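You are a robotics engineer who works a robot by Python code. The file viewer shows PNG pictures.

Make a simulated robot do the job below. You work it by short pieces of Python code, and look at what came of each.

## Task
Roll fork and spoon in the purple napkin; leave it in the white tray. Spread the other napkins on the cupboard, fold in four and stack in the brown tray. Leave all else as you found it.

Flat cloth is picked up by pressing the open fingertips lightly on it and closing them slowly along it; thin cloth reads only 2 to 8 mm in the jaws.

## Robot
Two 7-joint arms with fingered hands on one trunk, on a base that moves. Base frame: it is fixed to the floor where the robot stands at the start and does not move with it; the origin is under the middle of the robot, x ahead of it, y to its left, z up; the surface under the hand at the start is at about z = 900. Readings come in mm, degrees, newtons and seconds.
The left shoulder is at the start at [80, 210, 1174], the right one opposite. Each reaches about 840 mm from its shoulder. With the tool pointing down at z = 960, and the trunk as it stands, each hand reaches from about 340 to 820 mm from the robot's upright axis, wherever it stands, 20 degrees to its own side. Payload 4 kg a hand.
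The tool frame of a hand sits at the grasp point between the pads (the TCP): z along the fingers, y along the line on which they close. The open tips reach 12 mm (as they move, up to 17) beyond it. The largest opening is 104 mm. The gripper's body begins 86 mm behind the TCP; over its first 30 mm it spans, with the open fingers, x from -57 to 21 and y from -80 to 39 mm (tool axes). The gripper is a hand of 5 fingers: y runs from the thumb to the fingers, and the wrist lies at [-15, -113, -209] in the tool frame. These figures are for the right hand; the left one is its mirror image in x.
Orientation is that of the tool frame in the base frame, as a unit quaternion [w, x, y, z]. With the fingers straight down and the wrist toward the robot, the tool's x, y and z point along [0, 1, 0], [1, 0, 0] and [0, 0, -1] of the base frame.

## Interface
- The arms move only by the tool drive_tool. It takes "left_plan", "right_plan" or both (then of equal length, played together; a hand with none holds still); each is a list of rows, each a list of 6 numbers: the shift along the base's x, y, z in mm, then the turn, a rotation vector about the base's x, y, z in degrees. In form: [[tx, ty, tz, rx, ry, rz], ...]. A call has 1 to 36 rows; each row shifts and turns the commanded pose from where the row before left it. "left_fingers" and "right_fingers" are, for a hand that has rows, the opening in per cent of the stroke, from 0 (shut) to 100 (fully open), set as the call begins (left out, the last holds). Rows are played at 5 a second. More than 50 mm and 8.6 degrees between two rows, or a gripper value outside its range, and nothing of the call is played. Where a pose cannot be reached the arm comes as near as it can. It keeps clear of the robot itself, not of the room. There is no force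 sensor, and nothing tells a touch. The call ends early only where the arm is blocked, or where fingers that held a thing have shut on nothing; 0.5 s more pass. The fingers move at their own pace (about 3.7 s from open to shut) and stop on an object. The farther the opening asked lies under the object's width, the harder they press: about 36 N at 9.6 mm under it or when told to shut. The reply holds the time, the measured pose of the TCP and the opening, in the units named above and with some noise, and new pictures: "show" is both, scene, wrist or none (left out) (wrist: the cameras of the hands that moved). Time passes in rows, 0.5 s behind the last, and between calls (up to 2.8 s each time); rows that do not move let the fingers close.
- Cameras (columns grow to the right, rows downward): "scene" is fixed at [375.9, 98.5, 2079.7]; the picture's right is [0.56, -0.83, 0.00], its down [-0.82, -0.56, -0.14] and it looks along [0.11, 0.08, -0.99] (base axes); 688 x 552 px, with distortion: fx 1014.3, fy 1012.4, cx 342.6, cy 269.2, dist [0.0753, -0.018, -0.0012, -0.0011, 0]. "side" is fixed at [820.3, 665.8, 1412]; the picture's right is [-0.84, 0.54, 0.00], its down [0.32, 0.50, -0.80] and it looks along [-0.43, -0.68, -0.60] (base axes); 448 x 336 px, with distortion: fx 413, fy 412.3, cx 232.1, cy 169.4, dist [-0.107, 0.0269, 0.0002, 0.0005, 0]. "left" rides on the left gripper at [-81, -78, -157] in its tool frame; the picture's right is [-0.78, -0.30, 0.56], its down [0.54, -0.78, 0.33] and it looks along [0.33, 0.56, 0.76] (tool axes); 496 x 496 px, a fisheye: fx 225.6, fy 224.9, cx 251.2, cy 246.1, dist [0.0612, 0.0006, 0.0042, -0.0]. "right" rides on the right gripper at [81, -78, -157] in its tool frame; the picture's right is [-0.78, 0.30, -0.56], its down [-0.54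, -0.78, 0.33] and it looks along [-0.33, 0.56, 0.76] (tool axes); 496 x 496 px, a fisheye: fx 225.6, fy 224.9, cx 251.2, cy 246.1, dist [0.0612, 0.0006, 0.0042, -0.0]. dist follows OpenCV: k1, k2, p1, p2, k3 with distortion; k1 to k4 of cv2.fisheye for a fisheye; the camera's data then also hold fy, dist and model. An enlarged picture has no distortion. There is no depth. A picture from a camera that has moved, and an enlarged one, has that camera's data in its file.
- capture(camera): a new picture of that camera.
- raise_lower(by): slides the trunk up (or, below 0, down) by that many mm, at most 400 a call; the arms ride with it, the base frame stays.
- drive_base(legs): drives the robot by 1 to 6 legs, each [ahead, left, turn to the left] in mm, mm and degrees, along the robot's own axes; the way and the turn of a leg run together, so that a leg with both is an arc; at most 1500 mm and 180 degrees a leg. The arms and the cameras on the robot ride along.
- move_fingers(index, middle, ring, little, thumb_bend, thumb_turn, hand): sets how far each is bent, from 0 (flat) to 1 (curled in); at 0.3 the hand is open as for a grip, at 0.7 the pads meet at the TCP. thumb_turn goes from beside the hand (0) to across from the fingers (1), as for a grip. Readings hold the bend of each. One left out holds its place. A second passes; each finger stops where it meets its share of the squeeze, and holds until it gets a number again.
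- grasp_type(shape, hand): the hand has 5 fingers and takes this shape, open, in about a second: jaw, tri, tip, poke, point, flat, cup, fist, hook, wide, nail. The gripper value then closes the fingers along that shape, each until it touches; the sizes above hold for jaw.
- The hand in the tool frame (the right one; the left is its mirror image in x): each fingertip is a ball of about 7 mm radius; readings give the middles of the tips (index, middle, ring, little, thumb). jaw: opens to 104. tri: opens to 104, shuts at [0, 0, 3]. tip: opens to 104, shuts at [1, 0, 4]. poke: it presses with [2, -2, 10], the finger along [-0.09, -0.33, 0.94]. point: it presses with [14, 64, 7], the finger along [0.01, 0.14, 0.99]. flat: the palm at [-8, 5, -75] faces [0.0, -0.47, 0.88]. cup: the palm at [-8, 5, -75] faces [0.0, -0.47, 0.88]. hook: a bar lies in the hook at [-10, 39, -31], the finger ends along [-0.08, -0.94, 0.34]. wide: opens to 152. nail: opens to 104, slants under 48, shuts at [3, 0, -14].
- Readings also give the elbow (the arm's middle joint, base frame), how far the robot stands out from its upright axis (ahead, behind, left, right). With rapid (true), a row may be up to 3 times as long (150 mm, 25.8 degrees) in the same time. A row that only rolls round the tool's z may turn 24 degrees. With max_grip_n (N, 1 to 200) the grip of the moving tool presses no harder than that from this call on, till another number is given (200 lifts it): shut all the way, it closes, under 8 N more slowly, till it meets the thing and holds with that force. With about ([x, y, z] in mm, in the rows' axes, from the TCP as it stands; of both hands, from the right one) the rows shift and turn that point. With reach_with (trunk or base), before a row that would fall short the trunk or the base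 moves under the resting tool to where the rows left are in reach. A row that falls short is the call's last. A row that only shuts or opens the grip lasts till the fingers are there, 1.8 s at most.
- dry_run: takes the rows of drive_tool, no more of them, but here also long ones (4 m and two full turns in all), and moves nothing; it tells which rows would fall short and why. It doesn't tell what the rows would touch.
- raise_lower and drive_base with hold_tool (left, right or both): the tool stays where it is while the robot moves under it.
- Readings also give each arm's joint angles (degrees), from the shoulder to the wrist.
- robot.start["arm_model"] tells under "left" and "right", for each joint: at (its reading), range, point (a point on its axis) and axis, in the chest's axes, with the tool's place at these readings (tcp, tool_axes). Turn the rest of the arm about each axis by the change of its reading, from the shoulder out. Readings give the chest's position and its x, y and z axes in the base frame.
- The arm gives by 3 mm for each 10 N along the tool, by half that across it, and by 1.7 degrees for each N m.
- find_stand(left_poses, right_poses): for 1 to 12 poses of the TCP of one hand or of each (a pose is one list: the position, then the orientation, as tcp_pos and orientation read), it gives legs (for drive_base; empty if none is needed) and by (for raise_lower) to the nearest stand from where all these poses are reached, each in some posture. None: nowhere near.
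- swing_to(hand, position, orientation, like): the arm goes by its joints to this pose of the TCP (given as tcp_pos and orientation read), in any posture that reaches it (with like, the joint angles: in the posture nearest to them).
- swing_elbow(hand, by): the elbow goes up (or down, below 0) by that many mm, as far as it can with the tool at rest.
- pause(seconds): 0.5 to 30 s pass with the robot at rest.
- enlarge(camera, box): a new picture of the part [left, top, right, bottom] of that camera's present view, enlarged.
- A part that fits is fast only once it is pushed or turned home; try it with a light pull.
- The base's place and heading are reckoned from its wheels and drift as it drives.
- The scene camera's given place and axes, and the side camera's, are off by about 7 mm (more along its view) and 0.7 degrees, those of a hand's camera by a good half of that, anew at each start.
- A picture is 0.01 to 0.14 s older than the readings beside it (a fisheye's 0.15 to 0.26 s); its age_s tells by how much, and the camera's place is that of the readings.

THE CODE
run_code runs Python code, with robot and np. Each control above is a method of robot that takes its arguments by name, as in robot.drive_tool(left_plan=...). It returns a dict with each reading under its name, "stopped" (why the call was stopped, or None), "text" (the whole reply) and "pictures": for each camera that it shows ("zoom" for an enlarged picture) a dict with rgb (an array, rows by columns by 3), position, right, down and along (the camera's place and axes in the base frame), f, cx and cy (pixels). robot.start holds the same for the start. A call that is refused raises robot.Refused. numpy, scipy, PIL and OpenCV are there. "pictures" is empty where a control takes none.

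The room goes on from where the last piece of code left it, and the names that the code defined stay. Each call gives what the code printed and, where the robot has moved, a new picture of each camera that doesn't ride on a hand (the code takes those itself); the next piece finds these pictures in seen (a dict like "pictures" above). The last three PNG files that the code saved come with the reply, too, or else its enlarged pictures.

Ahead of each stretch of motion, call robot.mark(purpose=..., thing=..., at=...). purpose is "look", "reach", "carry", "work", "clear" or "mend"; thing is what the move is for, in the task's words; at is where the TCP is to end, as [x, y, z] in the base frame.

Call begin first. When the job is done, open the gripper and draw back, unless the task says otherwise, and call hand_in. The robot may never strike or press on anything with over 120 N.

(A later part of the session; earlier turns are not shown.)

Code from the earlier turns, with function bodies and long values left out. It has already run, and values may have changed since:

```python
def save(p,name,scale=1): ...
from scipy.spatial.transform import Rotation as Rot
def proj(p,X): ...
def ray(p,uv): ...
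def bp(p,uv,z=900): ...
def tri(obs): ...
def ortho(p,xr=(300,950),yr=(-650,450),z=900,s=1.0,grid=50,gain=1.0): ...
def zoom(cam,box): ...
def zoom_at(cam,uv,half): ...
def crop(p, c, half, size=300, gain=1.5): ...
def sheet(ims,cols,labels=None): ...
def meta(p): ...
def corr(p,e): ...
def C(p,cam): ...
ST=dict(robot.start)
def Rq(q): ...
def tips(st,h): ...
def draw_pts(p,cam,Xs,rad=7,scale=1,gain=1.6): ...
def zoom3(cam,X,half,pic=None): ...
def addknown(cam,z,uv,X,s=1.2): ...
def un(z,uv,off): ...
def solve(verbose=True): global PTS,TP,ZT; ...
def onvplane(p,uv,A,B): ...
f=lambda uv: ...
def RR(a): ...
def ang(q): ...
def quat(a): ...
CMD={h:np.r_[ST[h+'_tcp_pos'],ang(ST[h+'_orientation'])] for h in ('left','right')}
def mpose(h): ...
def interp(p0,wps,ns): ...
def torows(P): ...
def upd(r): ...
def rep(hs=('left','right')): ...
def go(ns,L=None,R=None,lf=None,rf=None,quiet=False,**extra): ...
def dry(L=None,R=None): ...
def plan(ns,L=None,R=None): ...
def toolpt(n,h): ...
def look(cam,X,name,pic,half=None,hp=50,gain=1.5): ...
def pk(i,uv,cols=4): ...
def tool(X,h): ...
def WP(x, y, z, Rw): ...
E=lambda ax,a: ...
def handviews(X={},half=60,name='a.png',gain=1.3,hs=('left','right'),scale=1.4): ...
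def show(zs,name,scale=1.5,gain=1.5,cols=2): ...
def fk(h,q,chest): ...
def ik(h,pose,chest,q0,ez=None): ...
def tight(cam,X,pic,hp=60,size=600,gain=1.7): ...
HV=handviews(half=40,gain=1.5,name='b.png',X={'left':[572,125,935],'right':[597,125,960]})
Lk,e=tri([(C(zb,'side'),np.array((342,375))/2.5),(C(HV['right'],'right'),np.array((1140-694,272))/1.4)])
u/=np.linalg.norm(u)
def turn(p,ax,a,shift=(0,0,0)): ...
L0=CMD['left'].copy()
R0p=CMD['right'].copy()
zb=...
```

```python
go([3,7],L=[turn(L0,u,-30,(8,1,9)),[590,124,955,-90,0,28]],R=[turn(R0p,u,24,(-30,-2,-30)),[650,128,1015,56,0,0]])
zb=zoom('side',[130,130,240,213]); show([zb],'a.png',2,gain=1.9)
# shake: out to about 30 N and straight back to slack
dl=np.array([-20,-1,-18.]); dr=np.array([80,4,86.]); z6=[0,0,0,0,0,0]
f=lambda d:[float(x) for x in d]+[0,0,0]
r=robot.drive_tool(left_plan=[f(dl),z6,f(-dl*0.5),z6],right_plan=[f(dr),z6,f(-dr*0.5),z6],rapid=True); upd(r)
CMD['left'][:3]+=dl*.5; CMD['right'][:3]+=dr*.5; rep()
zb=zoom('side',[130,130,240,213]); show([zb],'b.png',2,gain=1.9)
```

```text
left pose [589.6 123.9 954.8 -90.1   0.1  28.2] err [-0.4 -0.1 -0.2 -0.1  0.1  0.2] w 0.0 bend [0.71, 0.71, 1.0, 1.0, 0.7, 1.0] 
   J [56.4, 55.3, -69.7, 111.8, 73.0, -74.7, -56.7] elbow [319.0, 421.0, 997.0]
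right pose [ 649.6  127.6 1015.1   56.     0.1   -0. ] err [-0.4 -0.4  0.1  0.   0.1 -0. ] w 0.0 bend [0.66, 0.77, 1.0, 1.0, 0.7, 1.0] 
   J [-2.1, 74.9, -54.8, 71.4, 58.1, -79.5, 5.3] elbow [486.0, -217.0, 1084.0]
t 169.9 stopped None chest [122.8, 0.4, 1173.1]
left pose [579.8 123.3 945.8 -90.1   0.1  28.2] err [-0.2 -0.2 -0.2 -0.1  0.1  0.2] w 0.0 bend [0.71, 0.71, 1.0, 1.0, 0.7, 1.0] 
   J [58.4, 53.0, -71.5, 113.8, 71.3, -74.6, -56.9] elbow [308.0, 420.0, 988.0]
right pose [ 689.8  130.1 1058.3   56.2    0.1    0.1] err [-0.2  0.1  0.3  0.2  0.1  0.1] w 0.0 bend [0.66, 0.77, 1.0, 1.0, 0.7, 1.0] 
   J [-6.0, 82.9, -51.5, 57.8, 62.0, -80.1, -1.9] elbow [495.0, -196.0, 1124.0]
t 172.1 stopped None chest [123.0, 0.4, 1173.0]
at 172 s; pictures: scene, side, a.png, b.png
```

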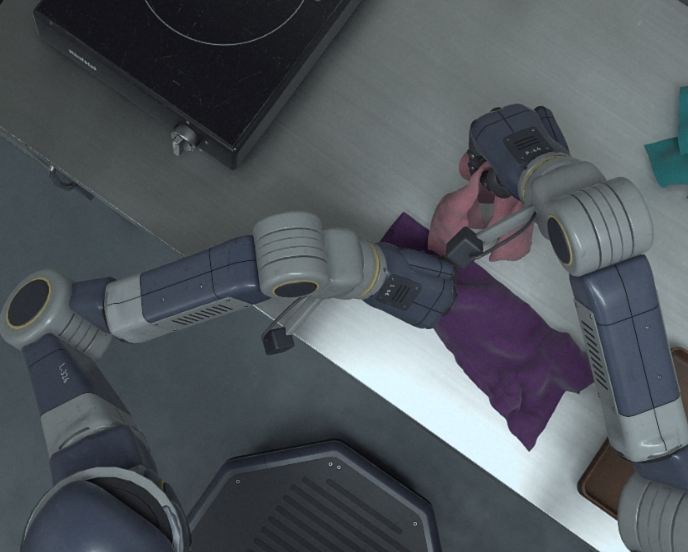

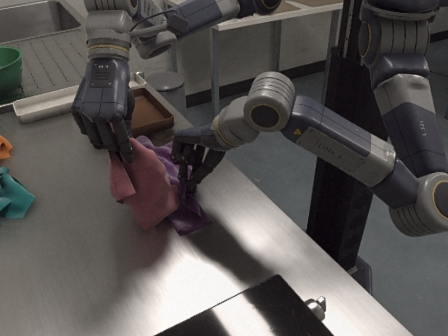

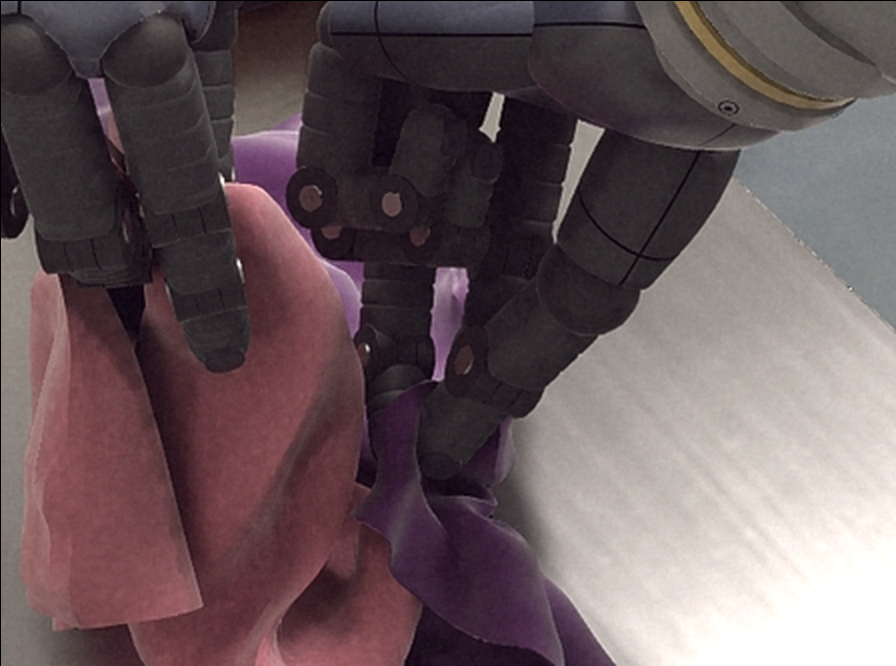

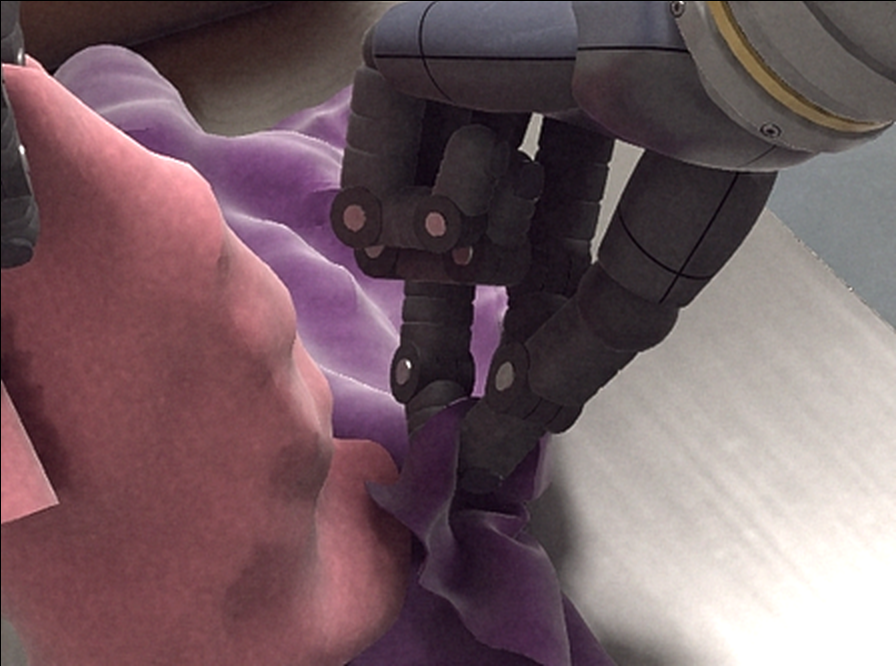

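```python
Lw=[[555,158,958,-90,0,28],[492,176,919,-90,0,25]]; Rw=[[672,222,1045,62,0,0],[632,252,992,68,0,0]]
dry(L=Lw,R=Rw)
robot.mark(purpose='work',thing='purple napkin, wound over the cutlery',at=[492,176,919])
go([7,7],L=Lw,R=Rw,lf=0,rf=0,max_grip_n=12)
HV=handviews(half=130,gain=1.4,name='b.png',X={'left':[540,150,910],'right':[570,170,910]})
zb=zoom('side',[120,110,320,280]); show([zb],'a.png',2.5,gain=1.6)
```

```text
every row is in reach
left fingertips at the last pose, as now bent (base frame): [[485.0, 175.0, 912.0], [503.0, 172.0, 917.0], [487.0, 179.0, 988.0], [496.0, 180.0, 998.0], [495.0, 178.0, 918.0]]
right fingertips at the last pose, as now bent (base frame): [[623.0, 260.0, 988.0], [636.0, 233.0, 999.0], [653.0, 238.0, 1058.0], [664.0, 232.0, 1064.0], [625.0, 249.0, 991.0]]
left pose [492.4 175.4 918.9 -90.    0.   25. ] err [ 0.4 -0.6 -0.1  0.   0.  -0. ] w 0.0 bend [0.7, 0.71, 1.0, 1.0, 0.7, 1.0] 
   J [85.7, 43.6, -82.0, 126.2, 75.1, -82.6, -67.0] elbow [196.0, 415.1, 954.0]
right pose [631.3 251.5 993.2  67.7  -0.2  -0.2] err [-0.7 -0.5  1.2 -0.3 -0.2 -0.2] w 0.0 bend [0.66, 0.76, 1.0, 1.0, 0.72, 1.0] 
   J [-21.9, 79.1, -54.9, 48.0, 61.1, -70.0, -6.7] elbow [477.0, -118.0, 1105.0]
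t 179.3 stopped None chest [122.4, 1.1, 1173.2]
at 179 s; pictures: scene, side, b.png, a.png
```

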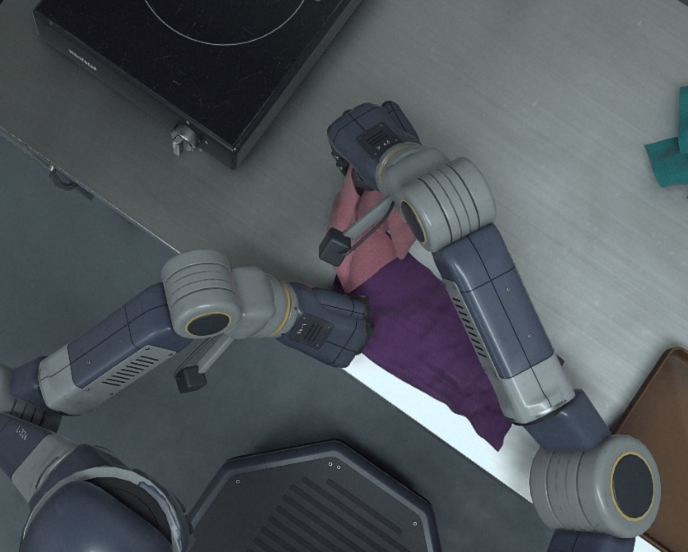

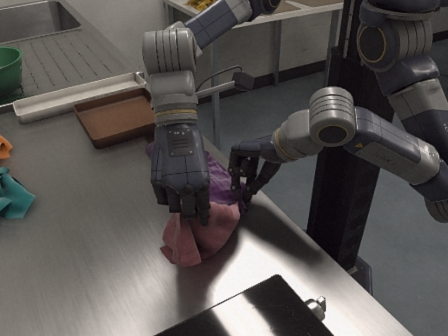

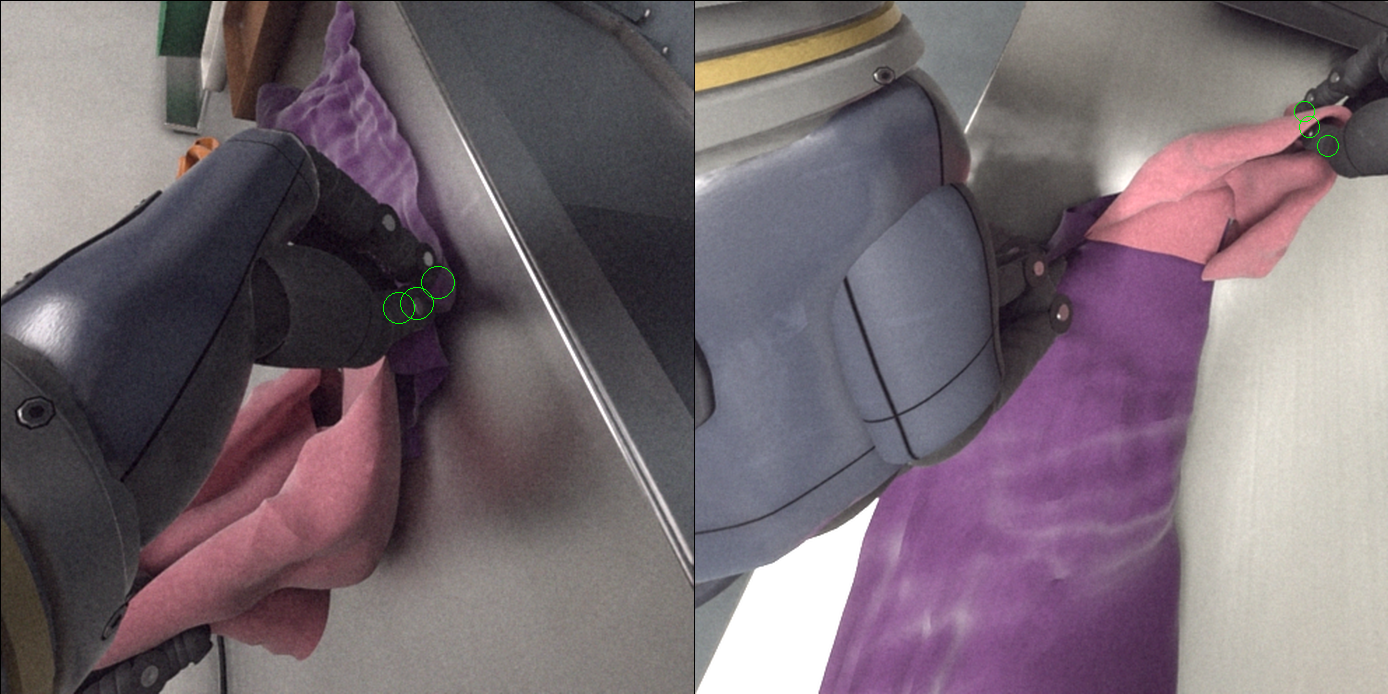

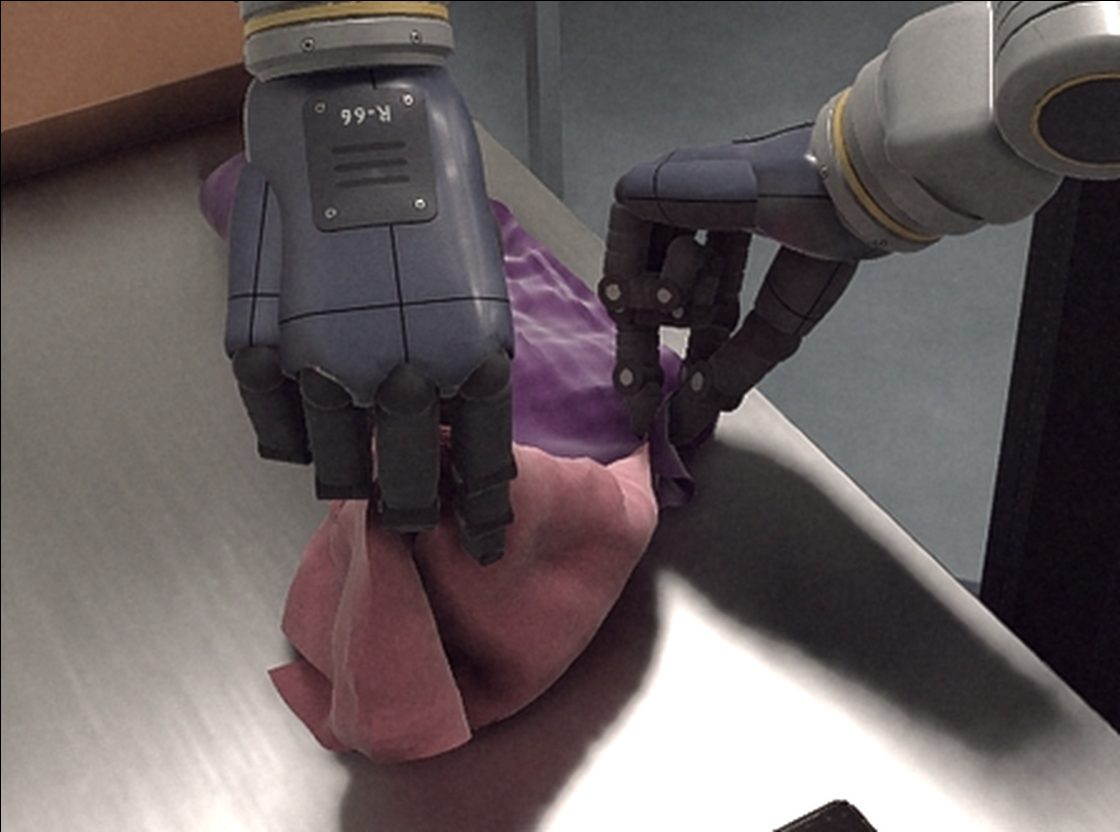

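```python
robot.mark(purpose='clear',thing='purple napkin',at=[450,320,1010])
go([3],L=[CMD['left']],lf=35,quiet=True)
Lw=[[478,182,950,-88,0,22],[450,320,1010,-60,0,10]]; Rw=[[634,256,996,68,0,0],[650,300,1010,62,0,0]]
dry(L=Lw,R=Rw+[[668,302,932,58,0,0]])
robot.mark(purpose='mend',thing='pink napkin',at=[668,302,932])
go([4,7],L=Lw,R=Rw)
HV=handviews(half=130,gain=1.4,name='b.png',X={'left':[560,190,910],'right':[570,200,910]})
zb=zoom('side',[120,110,320,280]); show([zb],'a.png',2.5,gain=1.6)
```

```text
Traceback (most recent call last):
  File "code69", line 5, in <module>
    dry(L=Lw,R=Rw+[[668,302,932,58,0,0]])
    ~~~^^^^^^^^^^^^^^^^^^^^^^^^^^^^^^^^^^
  File "code10", line 50, in dry
    r=robot.dry_run(**kw); print(r['text']); return r
Refused: give rows for one hand, or as many for the one as for the other
at 181 s; pictures: scene, side
```

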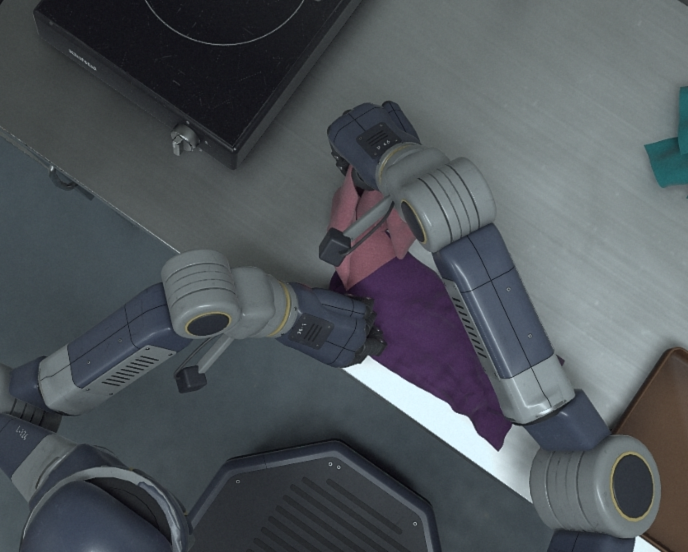

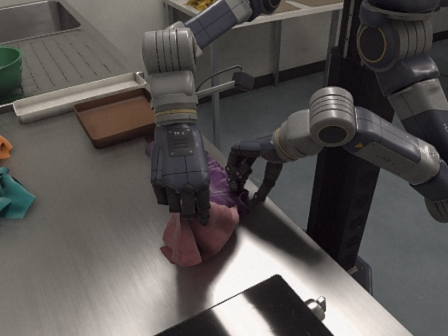

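```python
dry(L=Lw+[Lw[-1]],R=Rw+[[668,302,932,58,0,0]])
robot.mark(purpose='mend',thing='pink napkin',at=[668,302,932])
go([4,7],L=Lw,R=Rw)
HV=handviews(half=130,gain=1.4,name='b.png',X={'left':[560,190,910],'right':[570,200,910]})
zb=zoom('side',[120,110,320,280]); show([zb],'a.png',2.5,gain=1.6)
```

```text
every row is in reach
left fingertips at the last pose, as now bent (base frame): [[457.0, 294.0, 1004.0], [471.0, 301.0, 1007.0], [460.0, 333.0, 1068.0], [468.0, 339.0, 1077.0], [438.0, 342.0, 1007.0]]
right fingertips at the last pose, as now bent (base frame): [[661.0, 312.0, 928.0], [670.0, 287.0, 936.0], [687.0, 285.0, 999.0], [696.0, 277.0, 1004.0], [661.0, 300.0, 931.0]]
left pose [ 450.   319.7 1009.9  -59.9    0.    10. ] err [ 0.  -0.3 -0.1  0.1  0.  -0. ] w 37.0 bend [0.56, 0.56, 0.95, 0.96, 0.56, 1.0] 
   J [96.0, 60.8, -56.3, 120.2, 98.2, -98.7, -43.5] elbow [157.0, 463.0, 1017.0]
right pose [ 649.8  299.5 1011.2   62.     0.     0. ] err [-0.2 -0.5  1.2 -0.   0.   0. ] w 0.0 bend [0.66, 0.76, 1.0, 1.0, 0.72, 1.0] 
   J [-33.6, 86.8, -53.8, 27.2, 59.8, -65.8, -6.7] elbow [457.0, -59.0, 1145.0]
t 183.4 stopped None chest [122.2, 1.8, 1173.2]
at 184 s; pictures: scene, side, b.png, a.png
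```

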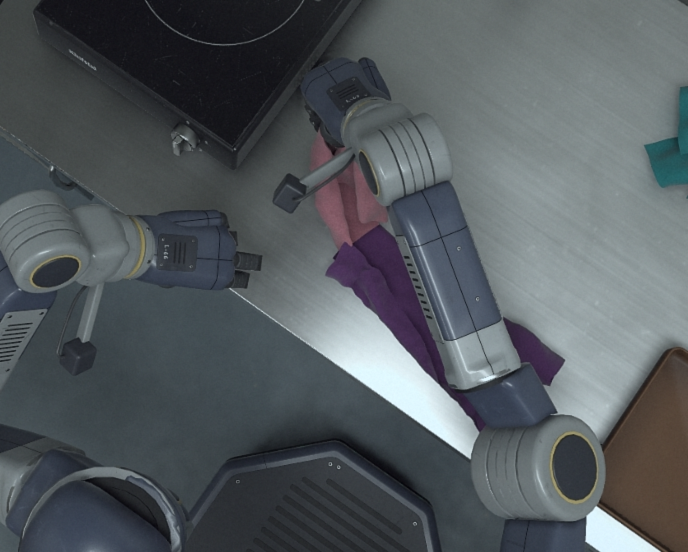

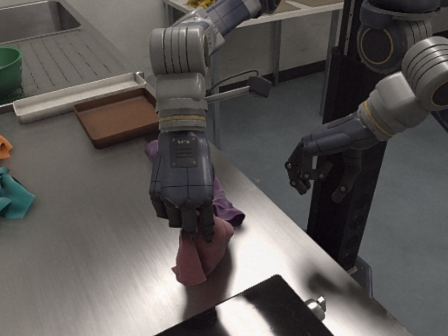

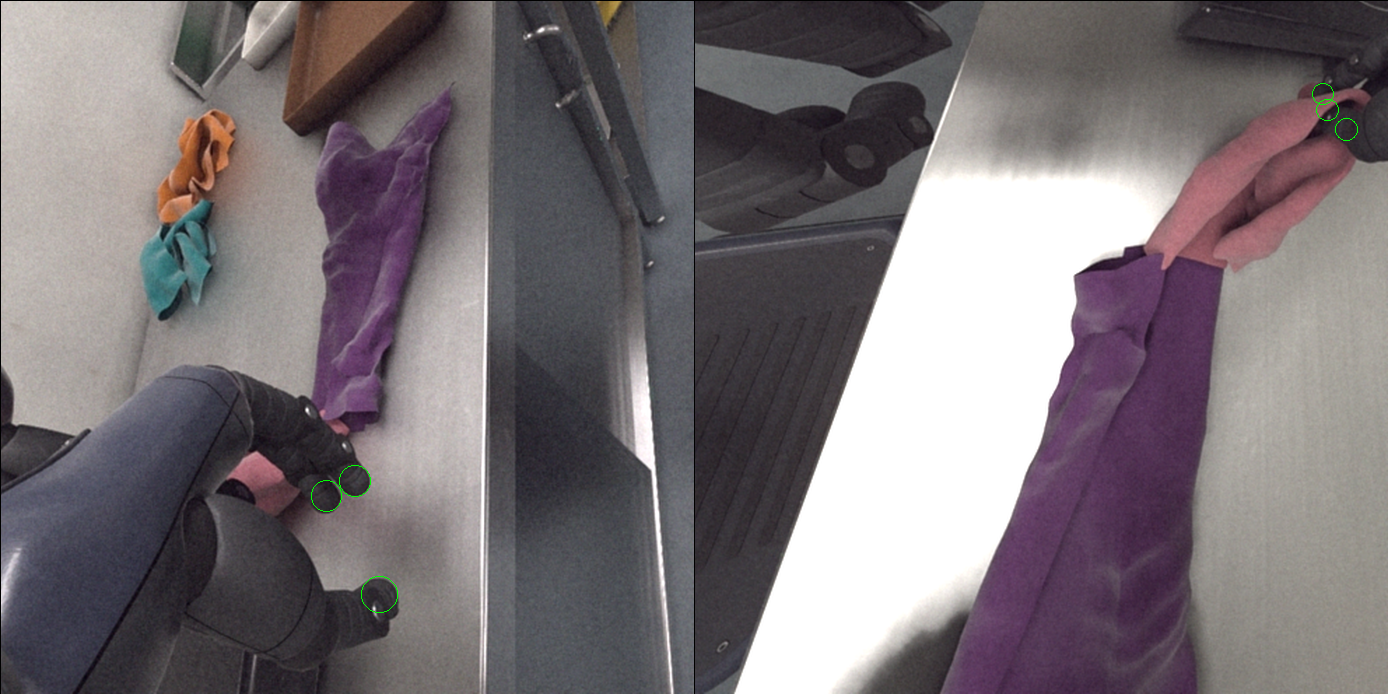

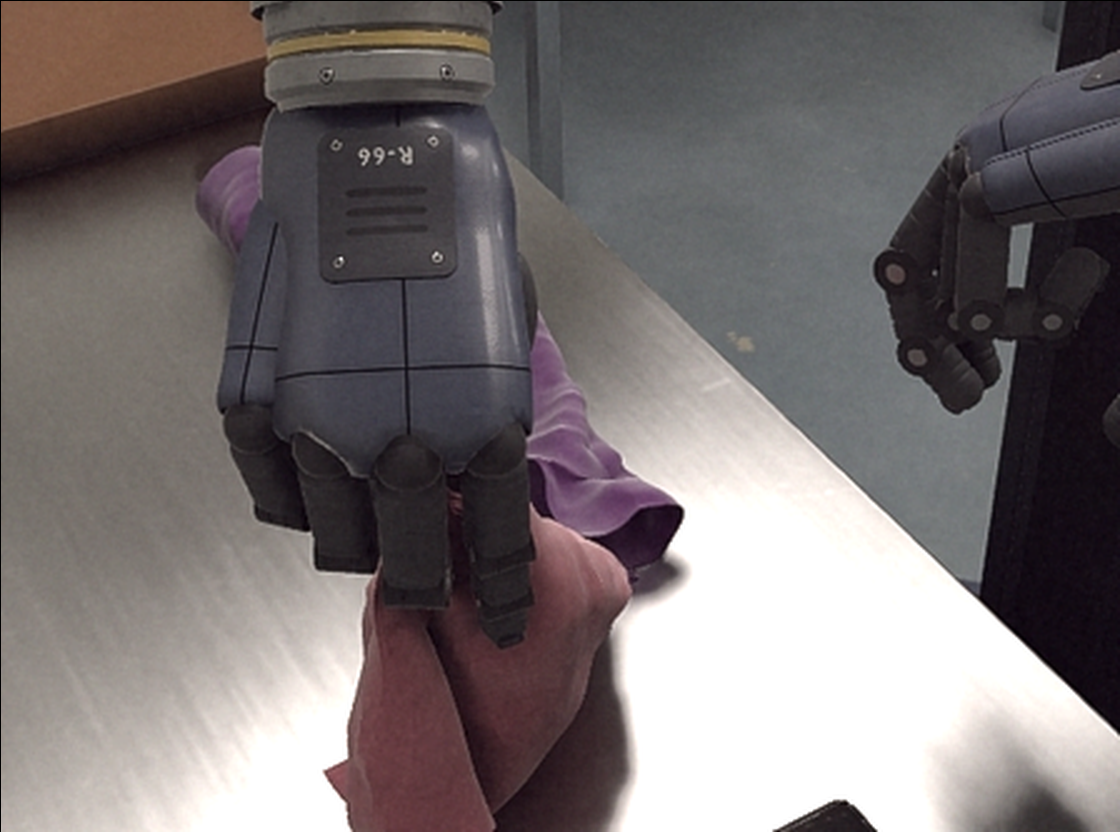

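```python
go([7],R=[[600,305,940,62,0,0]],quiet=True)
go([5],R=[CMD['right']],rf=50,quiet=True)
robot.mark(purpose='reach',thing='rolled purple napkin',at=[588,60,913])
go([4,6,6],R=[[598,298,990,60,0,0],[590,170,1020,30,0,0],[585,62,990,0,0,0]])
r=robot.grasp_type(shape='jaw',hand='right'); upd(r)
HV=handviews(half=140,gain=1.4,name='b.png',X={'left':[560,190,910],'right':[570,100,910]})
zb=zoom('side',[120,110,320,280]); show([zb],'a.png',2.5,gain=1.6)
za=zoom('scene',[240,130,620,480]); ortho(C(za,'scene'),xr=(430,760),yr=(-130,400),z=910,s=2.4,grid=20,gain=1.6).save('c.png')
```

```text
right pose [584.1  61.4 990.9   0.2  -0.2  -0. ] err [-0.9 -0.6  0.9  0.2 -0.2 -0. ] w 51.8 bend [0.5, 0.5, 0.95, 0.96, 0.5, 1.0] 
   J [-1.0, 70.9, -65.5, 96.1, 31.9, -108.8, 73.0] elbow [480.0, -225.0, 1068.0]
t 191.0 stopped None chest [121.9, 0.9, 1173.5]
at 192 s; pictures: scene, side, b.png, a.png, c.png
```

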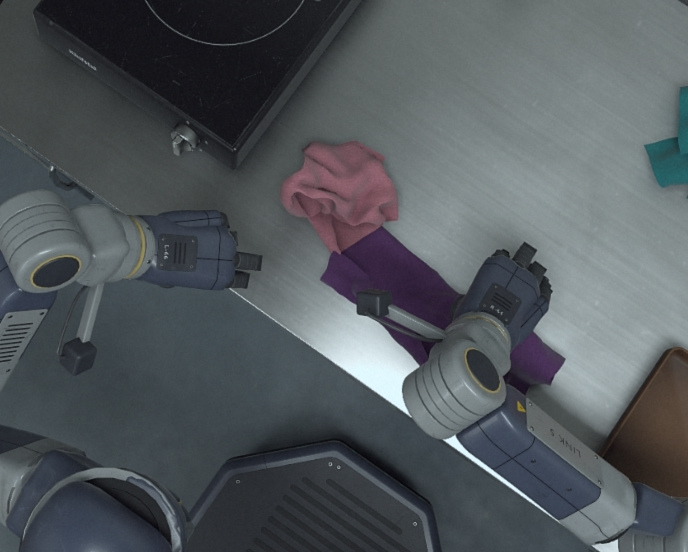

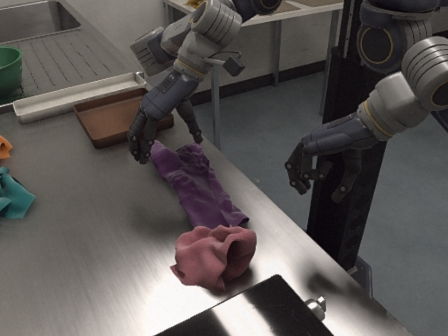

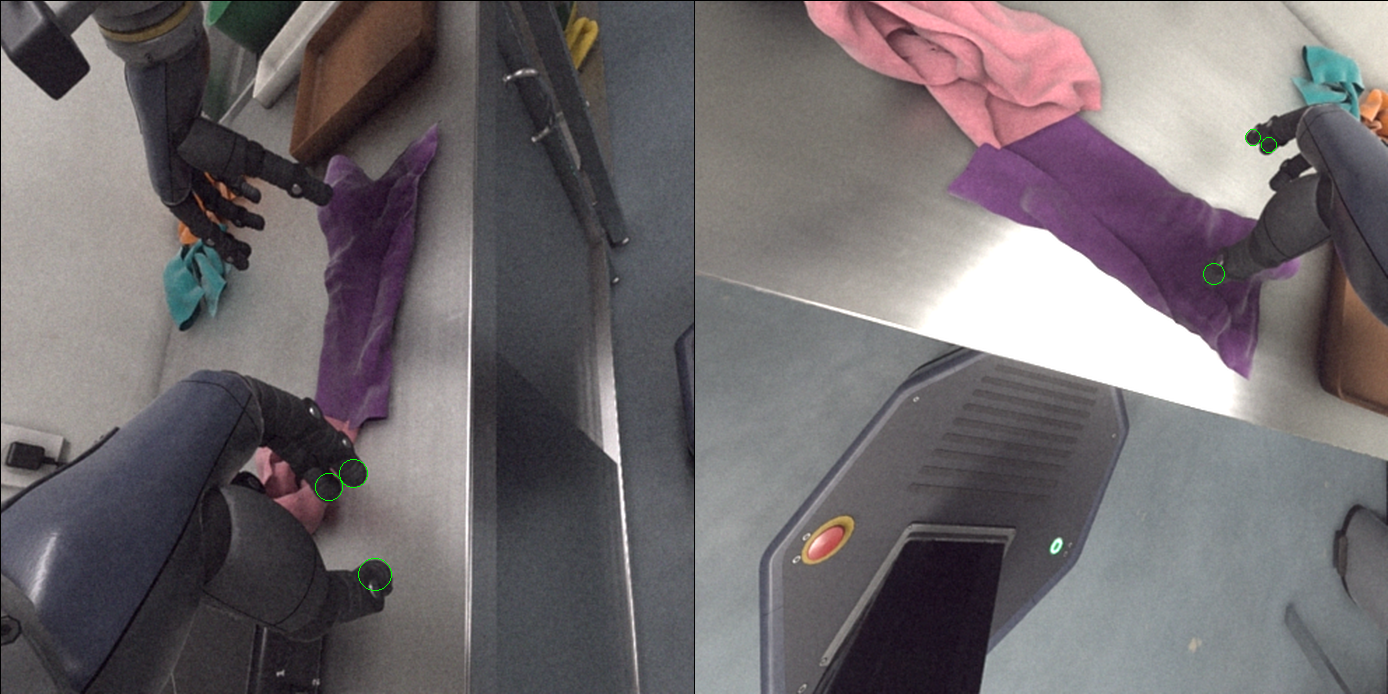

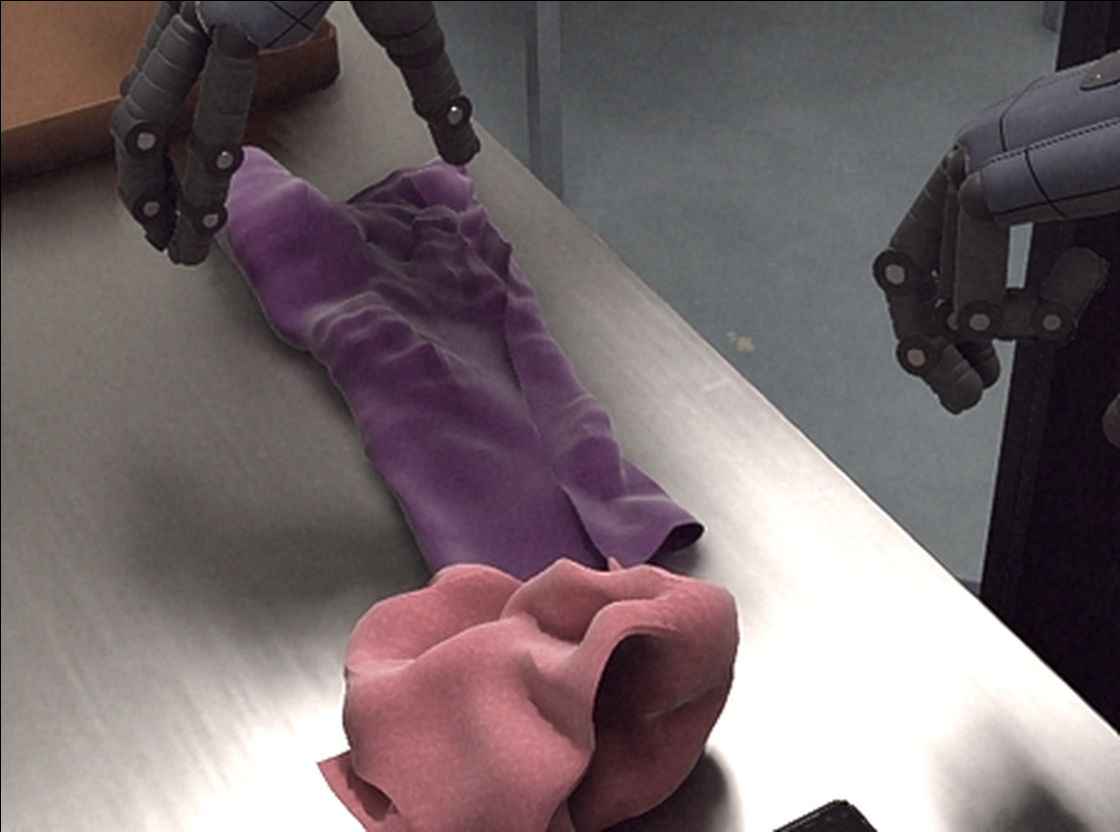

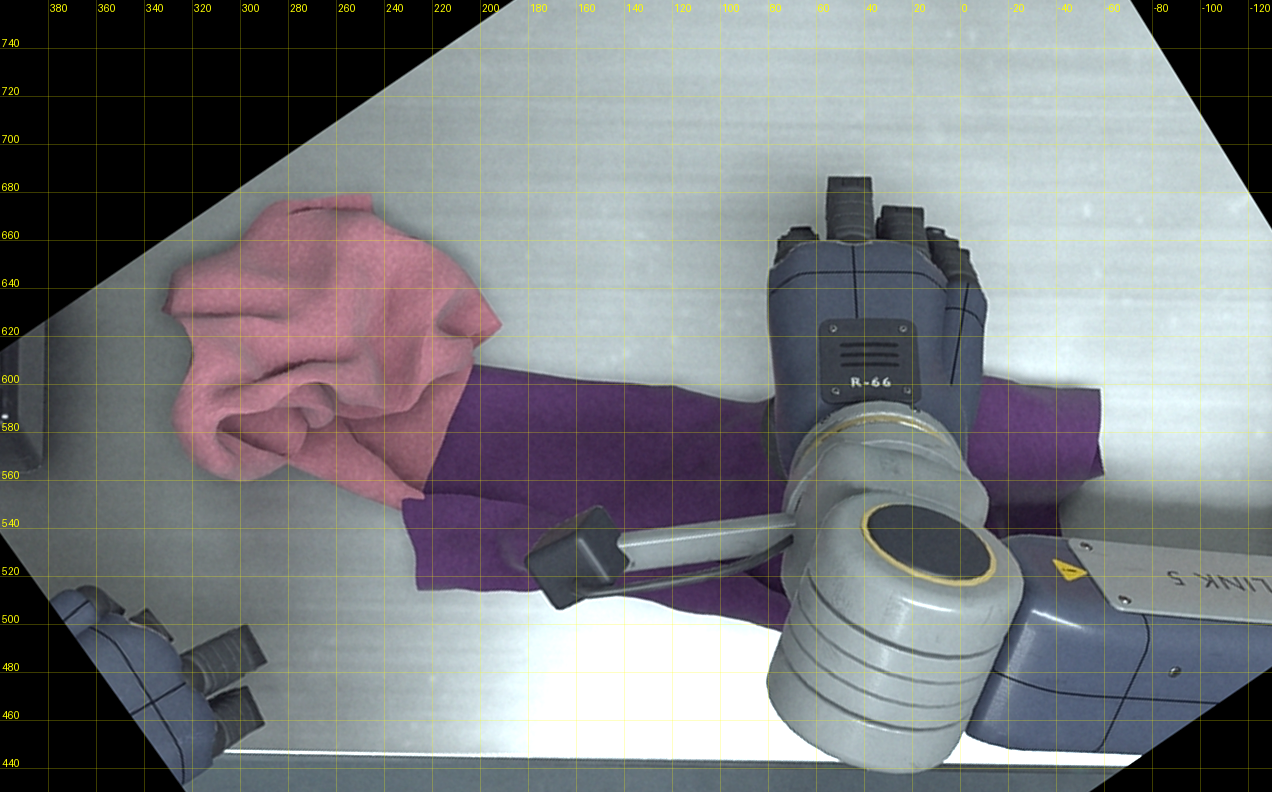

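```python
z1=zoom3('right',[570,30,915],80,HV['right_full']); z2=zoom3('left',[560,60,915],70,HV['left_full']); z3=zoom('side',[135,125,260,240])
show([z1,z2,z3],'a.png',1.35,gain=1.8)
kw=dict(xr=(440,660),yr=(-90,260),z=912,s=3,grid=20)
sheet([ortho(C(HV['right'],'right'),gain=1.6,**kw),ortho(C(z3,'side'),gain=1.9,**kw)],1).save('b.png')
```

```text
at 192 s; pictures: a.png, b.png
```

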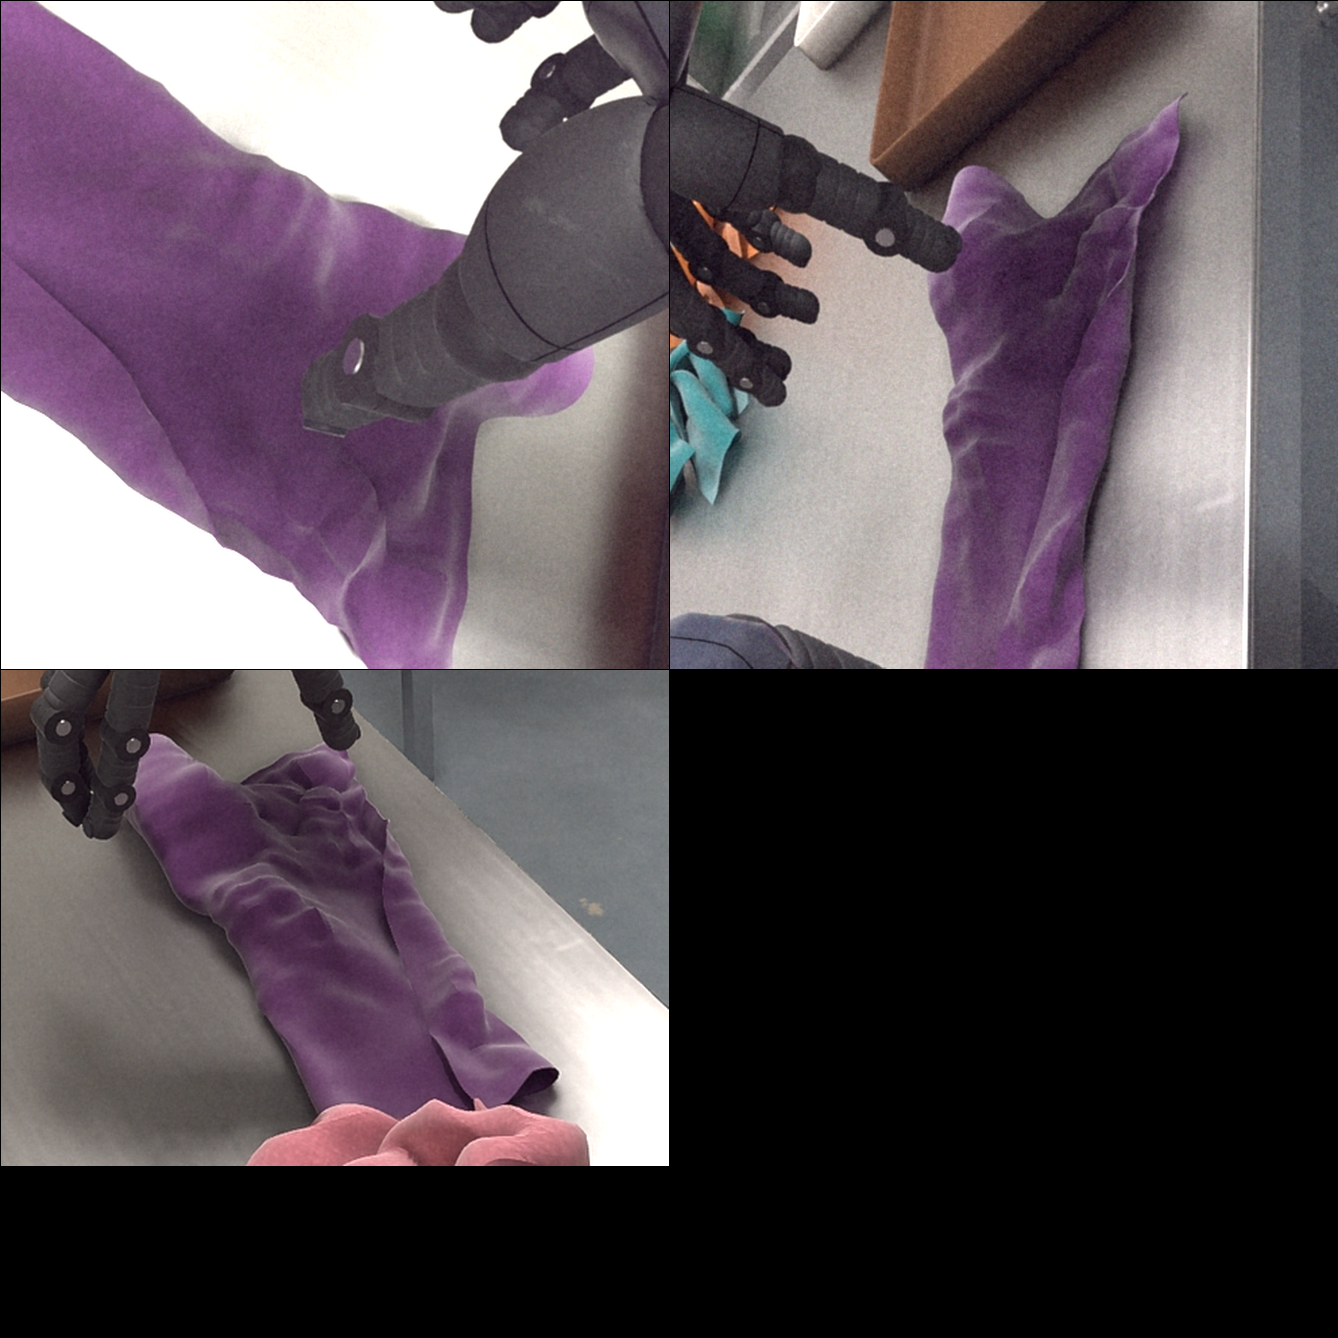

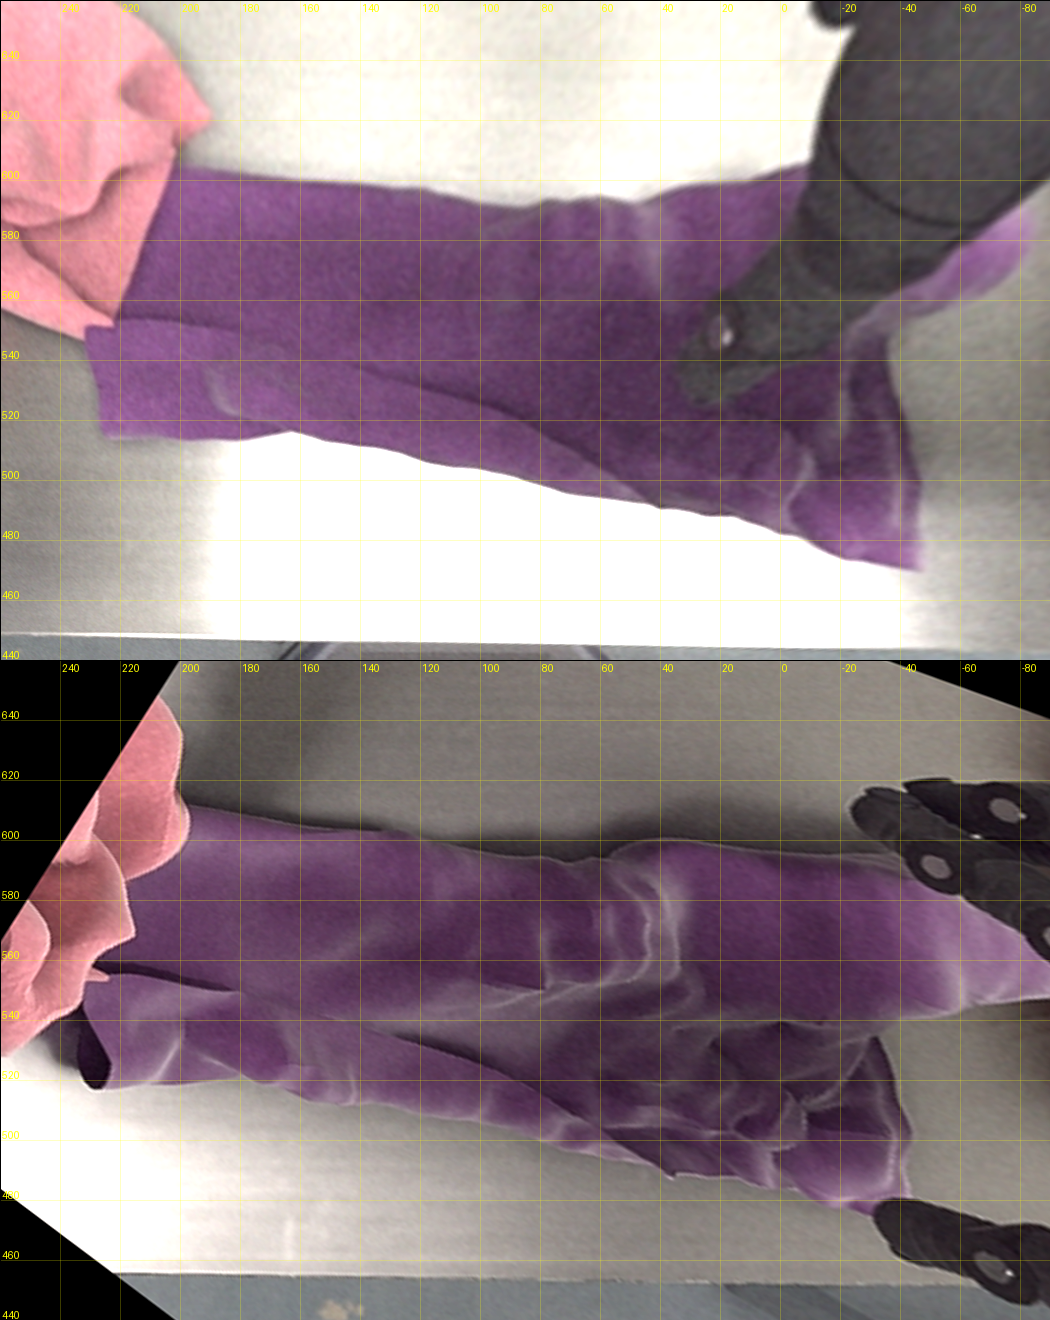

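```python
Rw=[[571,98,950,-2,0,0],[571,98,913,-2,0,0],[572,72,1010,-2,0,0],[530,52,965,-2,0,0],[482,44,914,-2,0,0]]
dry(R=Rw)
for dz in (0,60,120,180):
    ch=np.array([122,1,1173.+dz])
    print(dz,[ik('right',np.array(w,float),ch,ST['right_joint angles']) for w in (Rw[2],Rw[4])])
```

```text
every row is in reach
right fingertips at the last pose, as now bent (base frame): [[538.0, 48.0, 911.0], [540.0, 31.0, 911.0], [532.0, 14.0, 913.0], [531.0, -1.0, 931.0], [422.0, 46.0, 913.0]]
0 [(array([  -5.,   73.,  -64.,   94.,   33., -113.,   76.]), 0.0, array([ 485., -204., 1079.])), (array([   1.,   59.,  -81.,  112.,   24., -115.,   91.]), 0.0, array([ 456., -234., 1017.]))]
60 [(array([  -3.,   66.,  -70.,   95.,   28., -107.,   78.]), 0.0, array([ 472., -217., 1106.])), (array([   5.,   51.,  -89.,  109.,   15., -107.,   91.]), 0.0, array([ 432., -250., 1046.]))]
120 [(array([  -0.,   60.,  -76.,   93.,   22., -100.,   80.]), 0.0, array([ 457., -228., 1138.])), (array([  8.,  47., -98., 103.,  10., -98.,  95.]), 0.0, array([ 418., -262., 1092.]))]
180 [(array([  1.,  54., -82.,  89.,  17., -92.,  83.]), 0.0, array([ 440., -236., 1175.])), (array([  10.,   44., -105.,   95.,    6.,  -89.,   99.]), 0.0, array([ 406., -265., 1141.]))]
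at 192 s; pictures: scene, side
```

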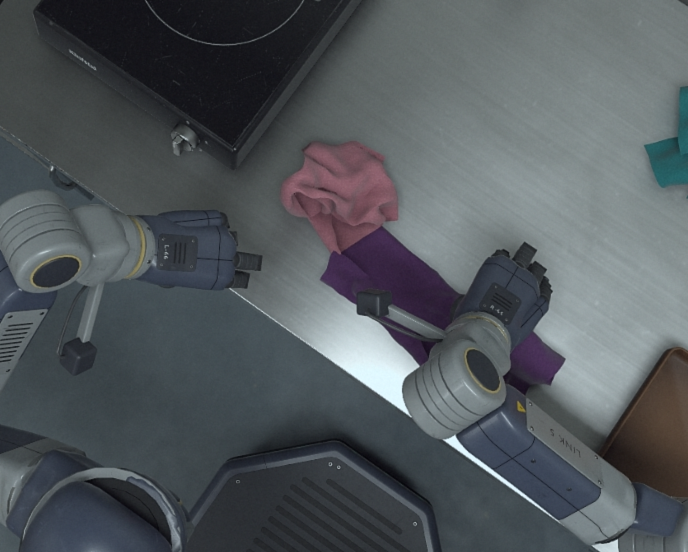

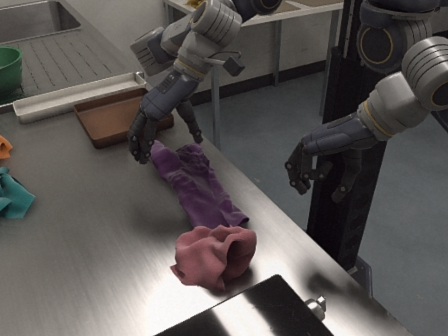

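```python
r=robot.raise_lower(by=80,hold_tool='both'); upd(r); rep()
for h in CMD: CMD[h]=mpose(h)
go([7,5],R=[[571,96,950,-2,0,0],[571,98,913,-2,0,0]],rf=58)
go([8],R=[CMD['right']],rf=0,max_grip_n=10); print(ST['right_fingertips'])
HV=handviews(half=90,gain=1.5,name='b.png',X={'left':[560,100,910],'right':[570,110,915]})
zb=zoom('side',[135,125,275,245]); show([zb],'a.png',2.5,gain=1.7)
```

```text
left pose [ 450.5  319.7 1009.4  -59.9   -0.1   10. ] err [ 0.5 -0.3 -0.6  0.1 -0.1 -0. ] w 37.0 bend [0.56, 0.56, 0.95, 0.96, 0.56, 1.0] 
   J [104.3, 46.9, -70.4, 120.3, 83.9, -95.8, -55.7] elbow [129.0, 412.0, 1043.0]
right pose [584.   61.2 989.9   0.2  -0.2  -0.1] err [-1.  -0.8 -0.1  0.2 -0.2 -0.1] w 102.9 bend [0.32, 0.3, 0.3, 0.32, 0.33, 0.97] 
   J [2.3, 61.9, -74.4, 95.4, 24.6, -99.8, 75.9] elbow [460.0, -241.0, 1107.0]
t 193.7 stopped None chest [121.9, 0.8, 1252.4]
right pose [571.1  98.5 914.4  -1.9   0.2  -0.1] err [ 0.1  0.5  1.4  0.1  0.2 -0.1] w 59.9 bend [0.47, 0.47, 0.47, 0.47, 0.47, 0.99] 
   J [-4.7, 55.5, -79.1, 85.6, 17.7, -93.1, 83.3] elbow [445.0, -211.0, 1080.0]
t 196.4 stopped None chest [121.9, 1.0, 1253.1]
right pose [571.5  98.2 914.5  -1.9   0.2  -0.1] err [ 0.5  0.2  1.5  0.1  0.2 -0.1] w 0.0 bend [0.66, 0.71, 0.71, 0.72, 0.7, 1.0] 
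   J [-4.6, 55.4, -79.0, 85.5, 17.7, -93.0, 83.3] elbow [445.0, -211.0, 1080.0]
t 201.2 stopped None chest [121.6, 1.0, 1253.2]
[[6.6, 6.7, 5.3], [-11.0, 3.1, 5.3], [-27.2, 1.9, 1.1], [-42.6, 1.1, -11.5], [1.2, -15.1, 3.6]]
at 201 s; pictures: scene, side, b.png, a.png
```

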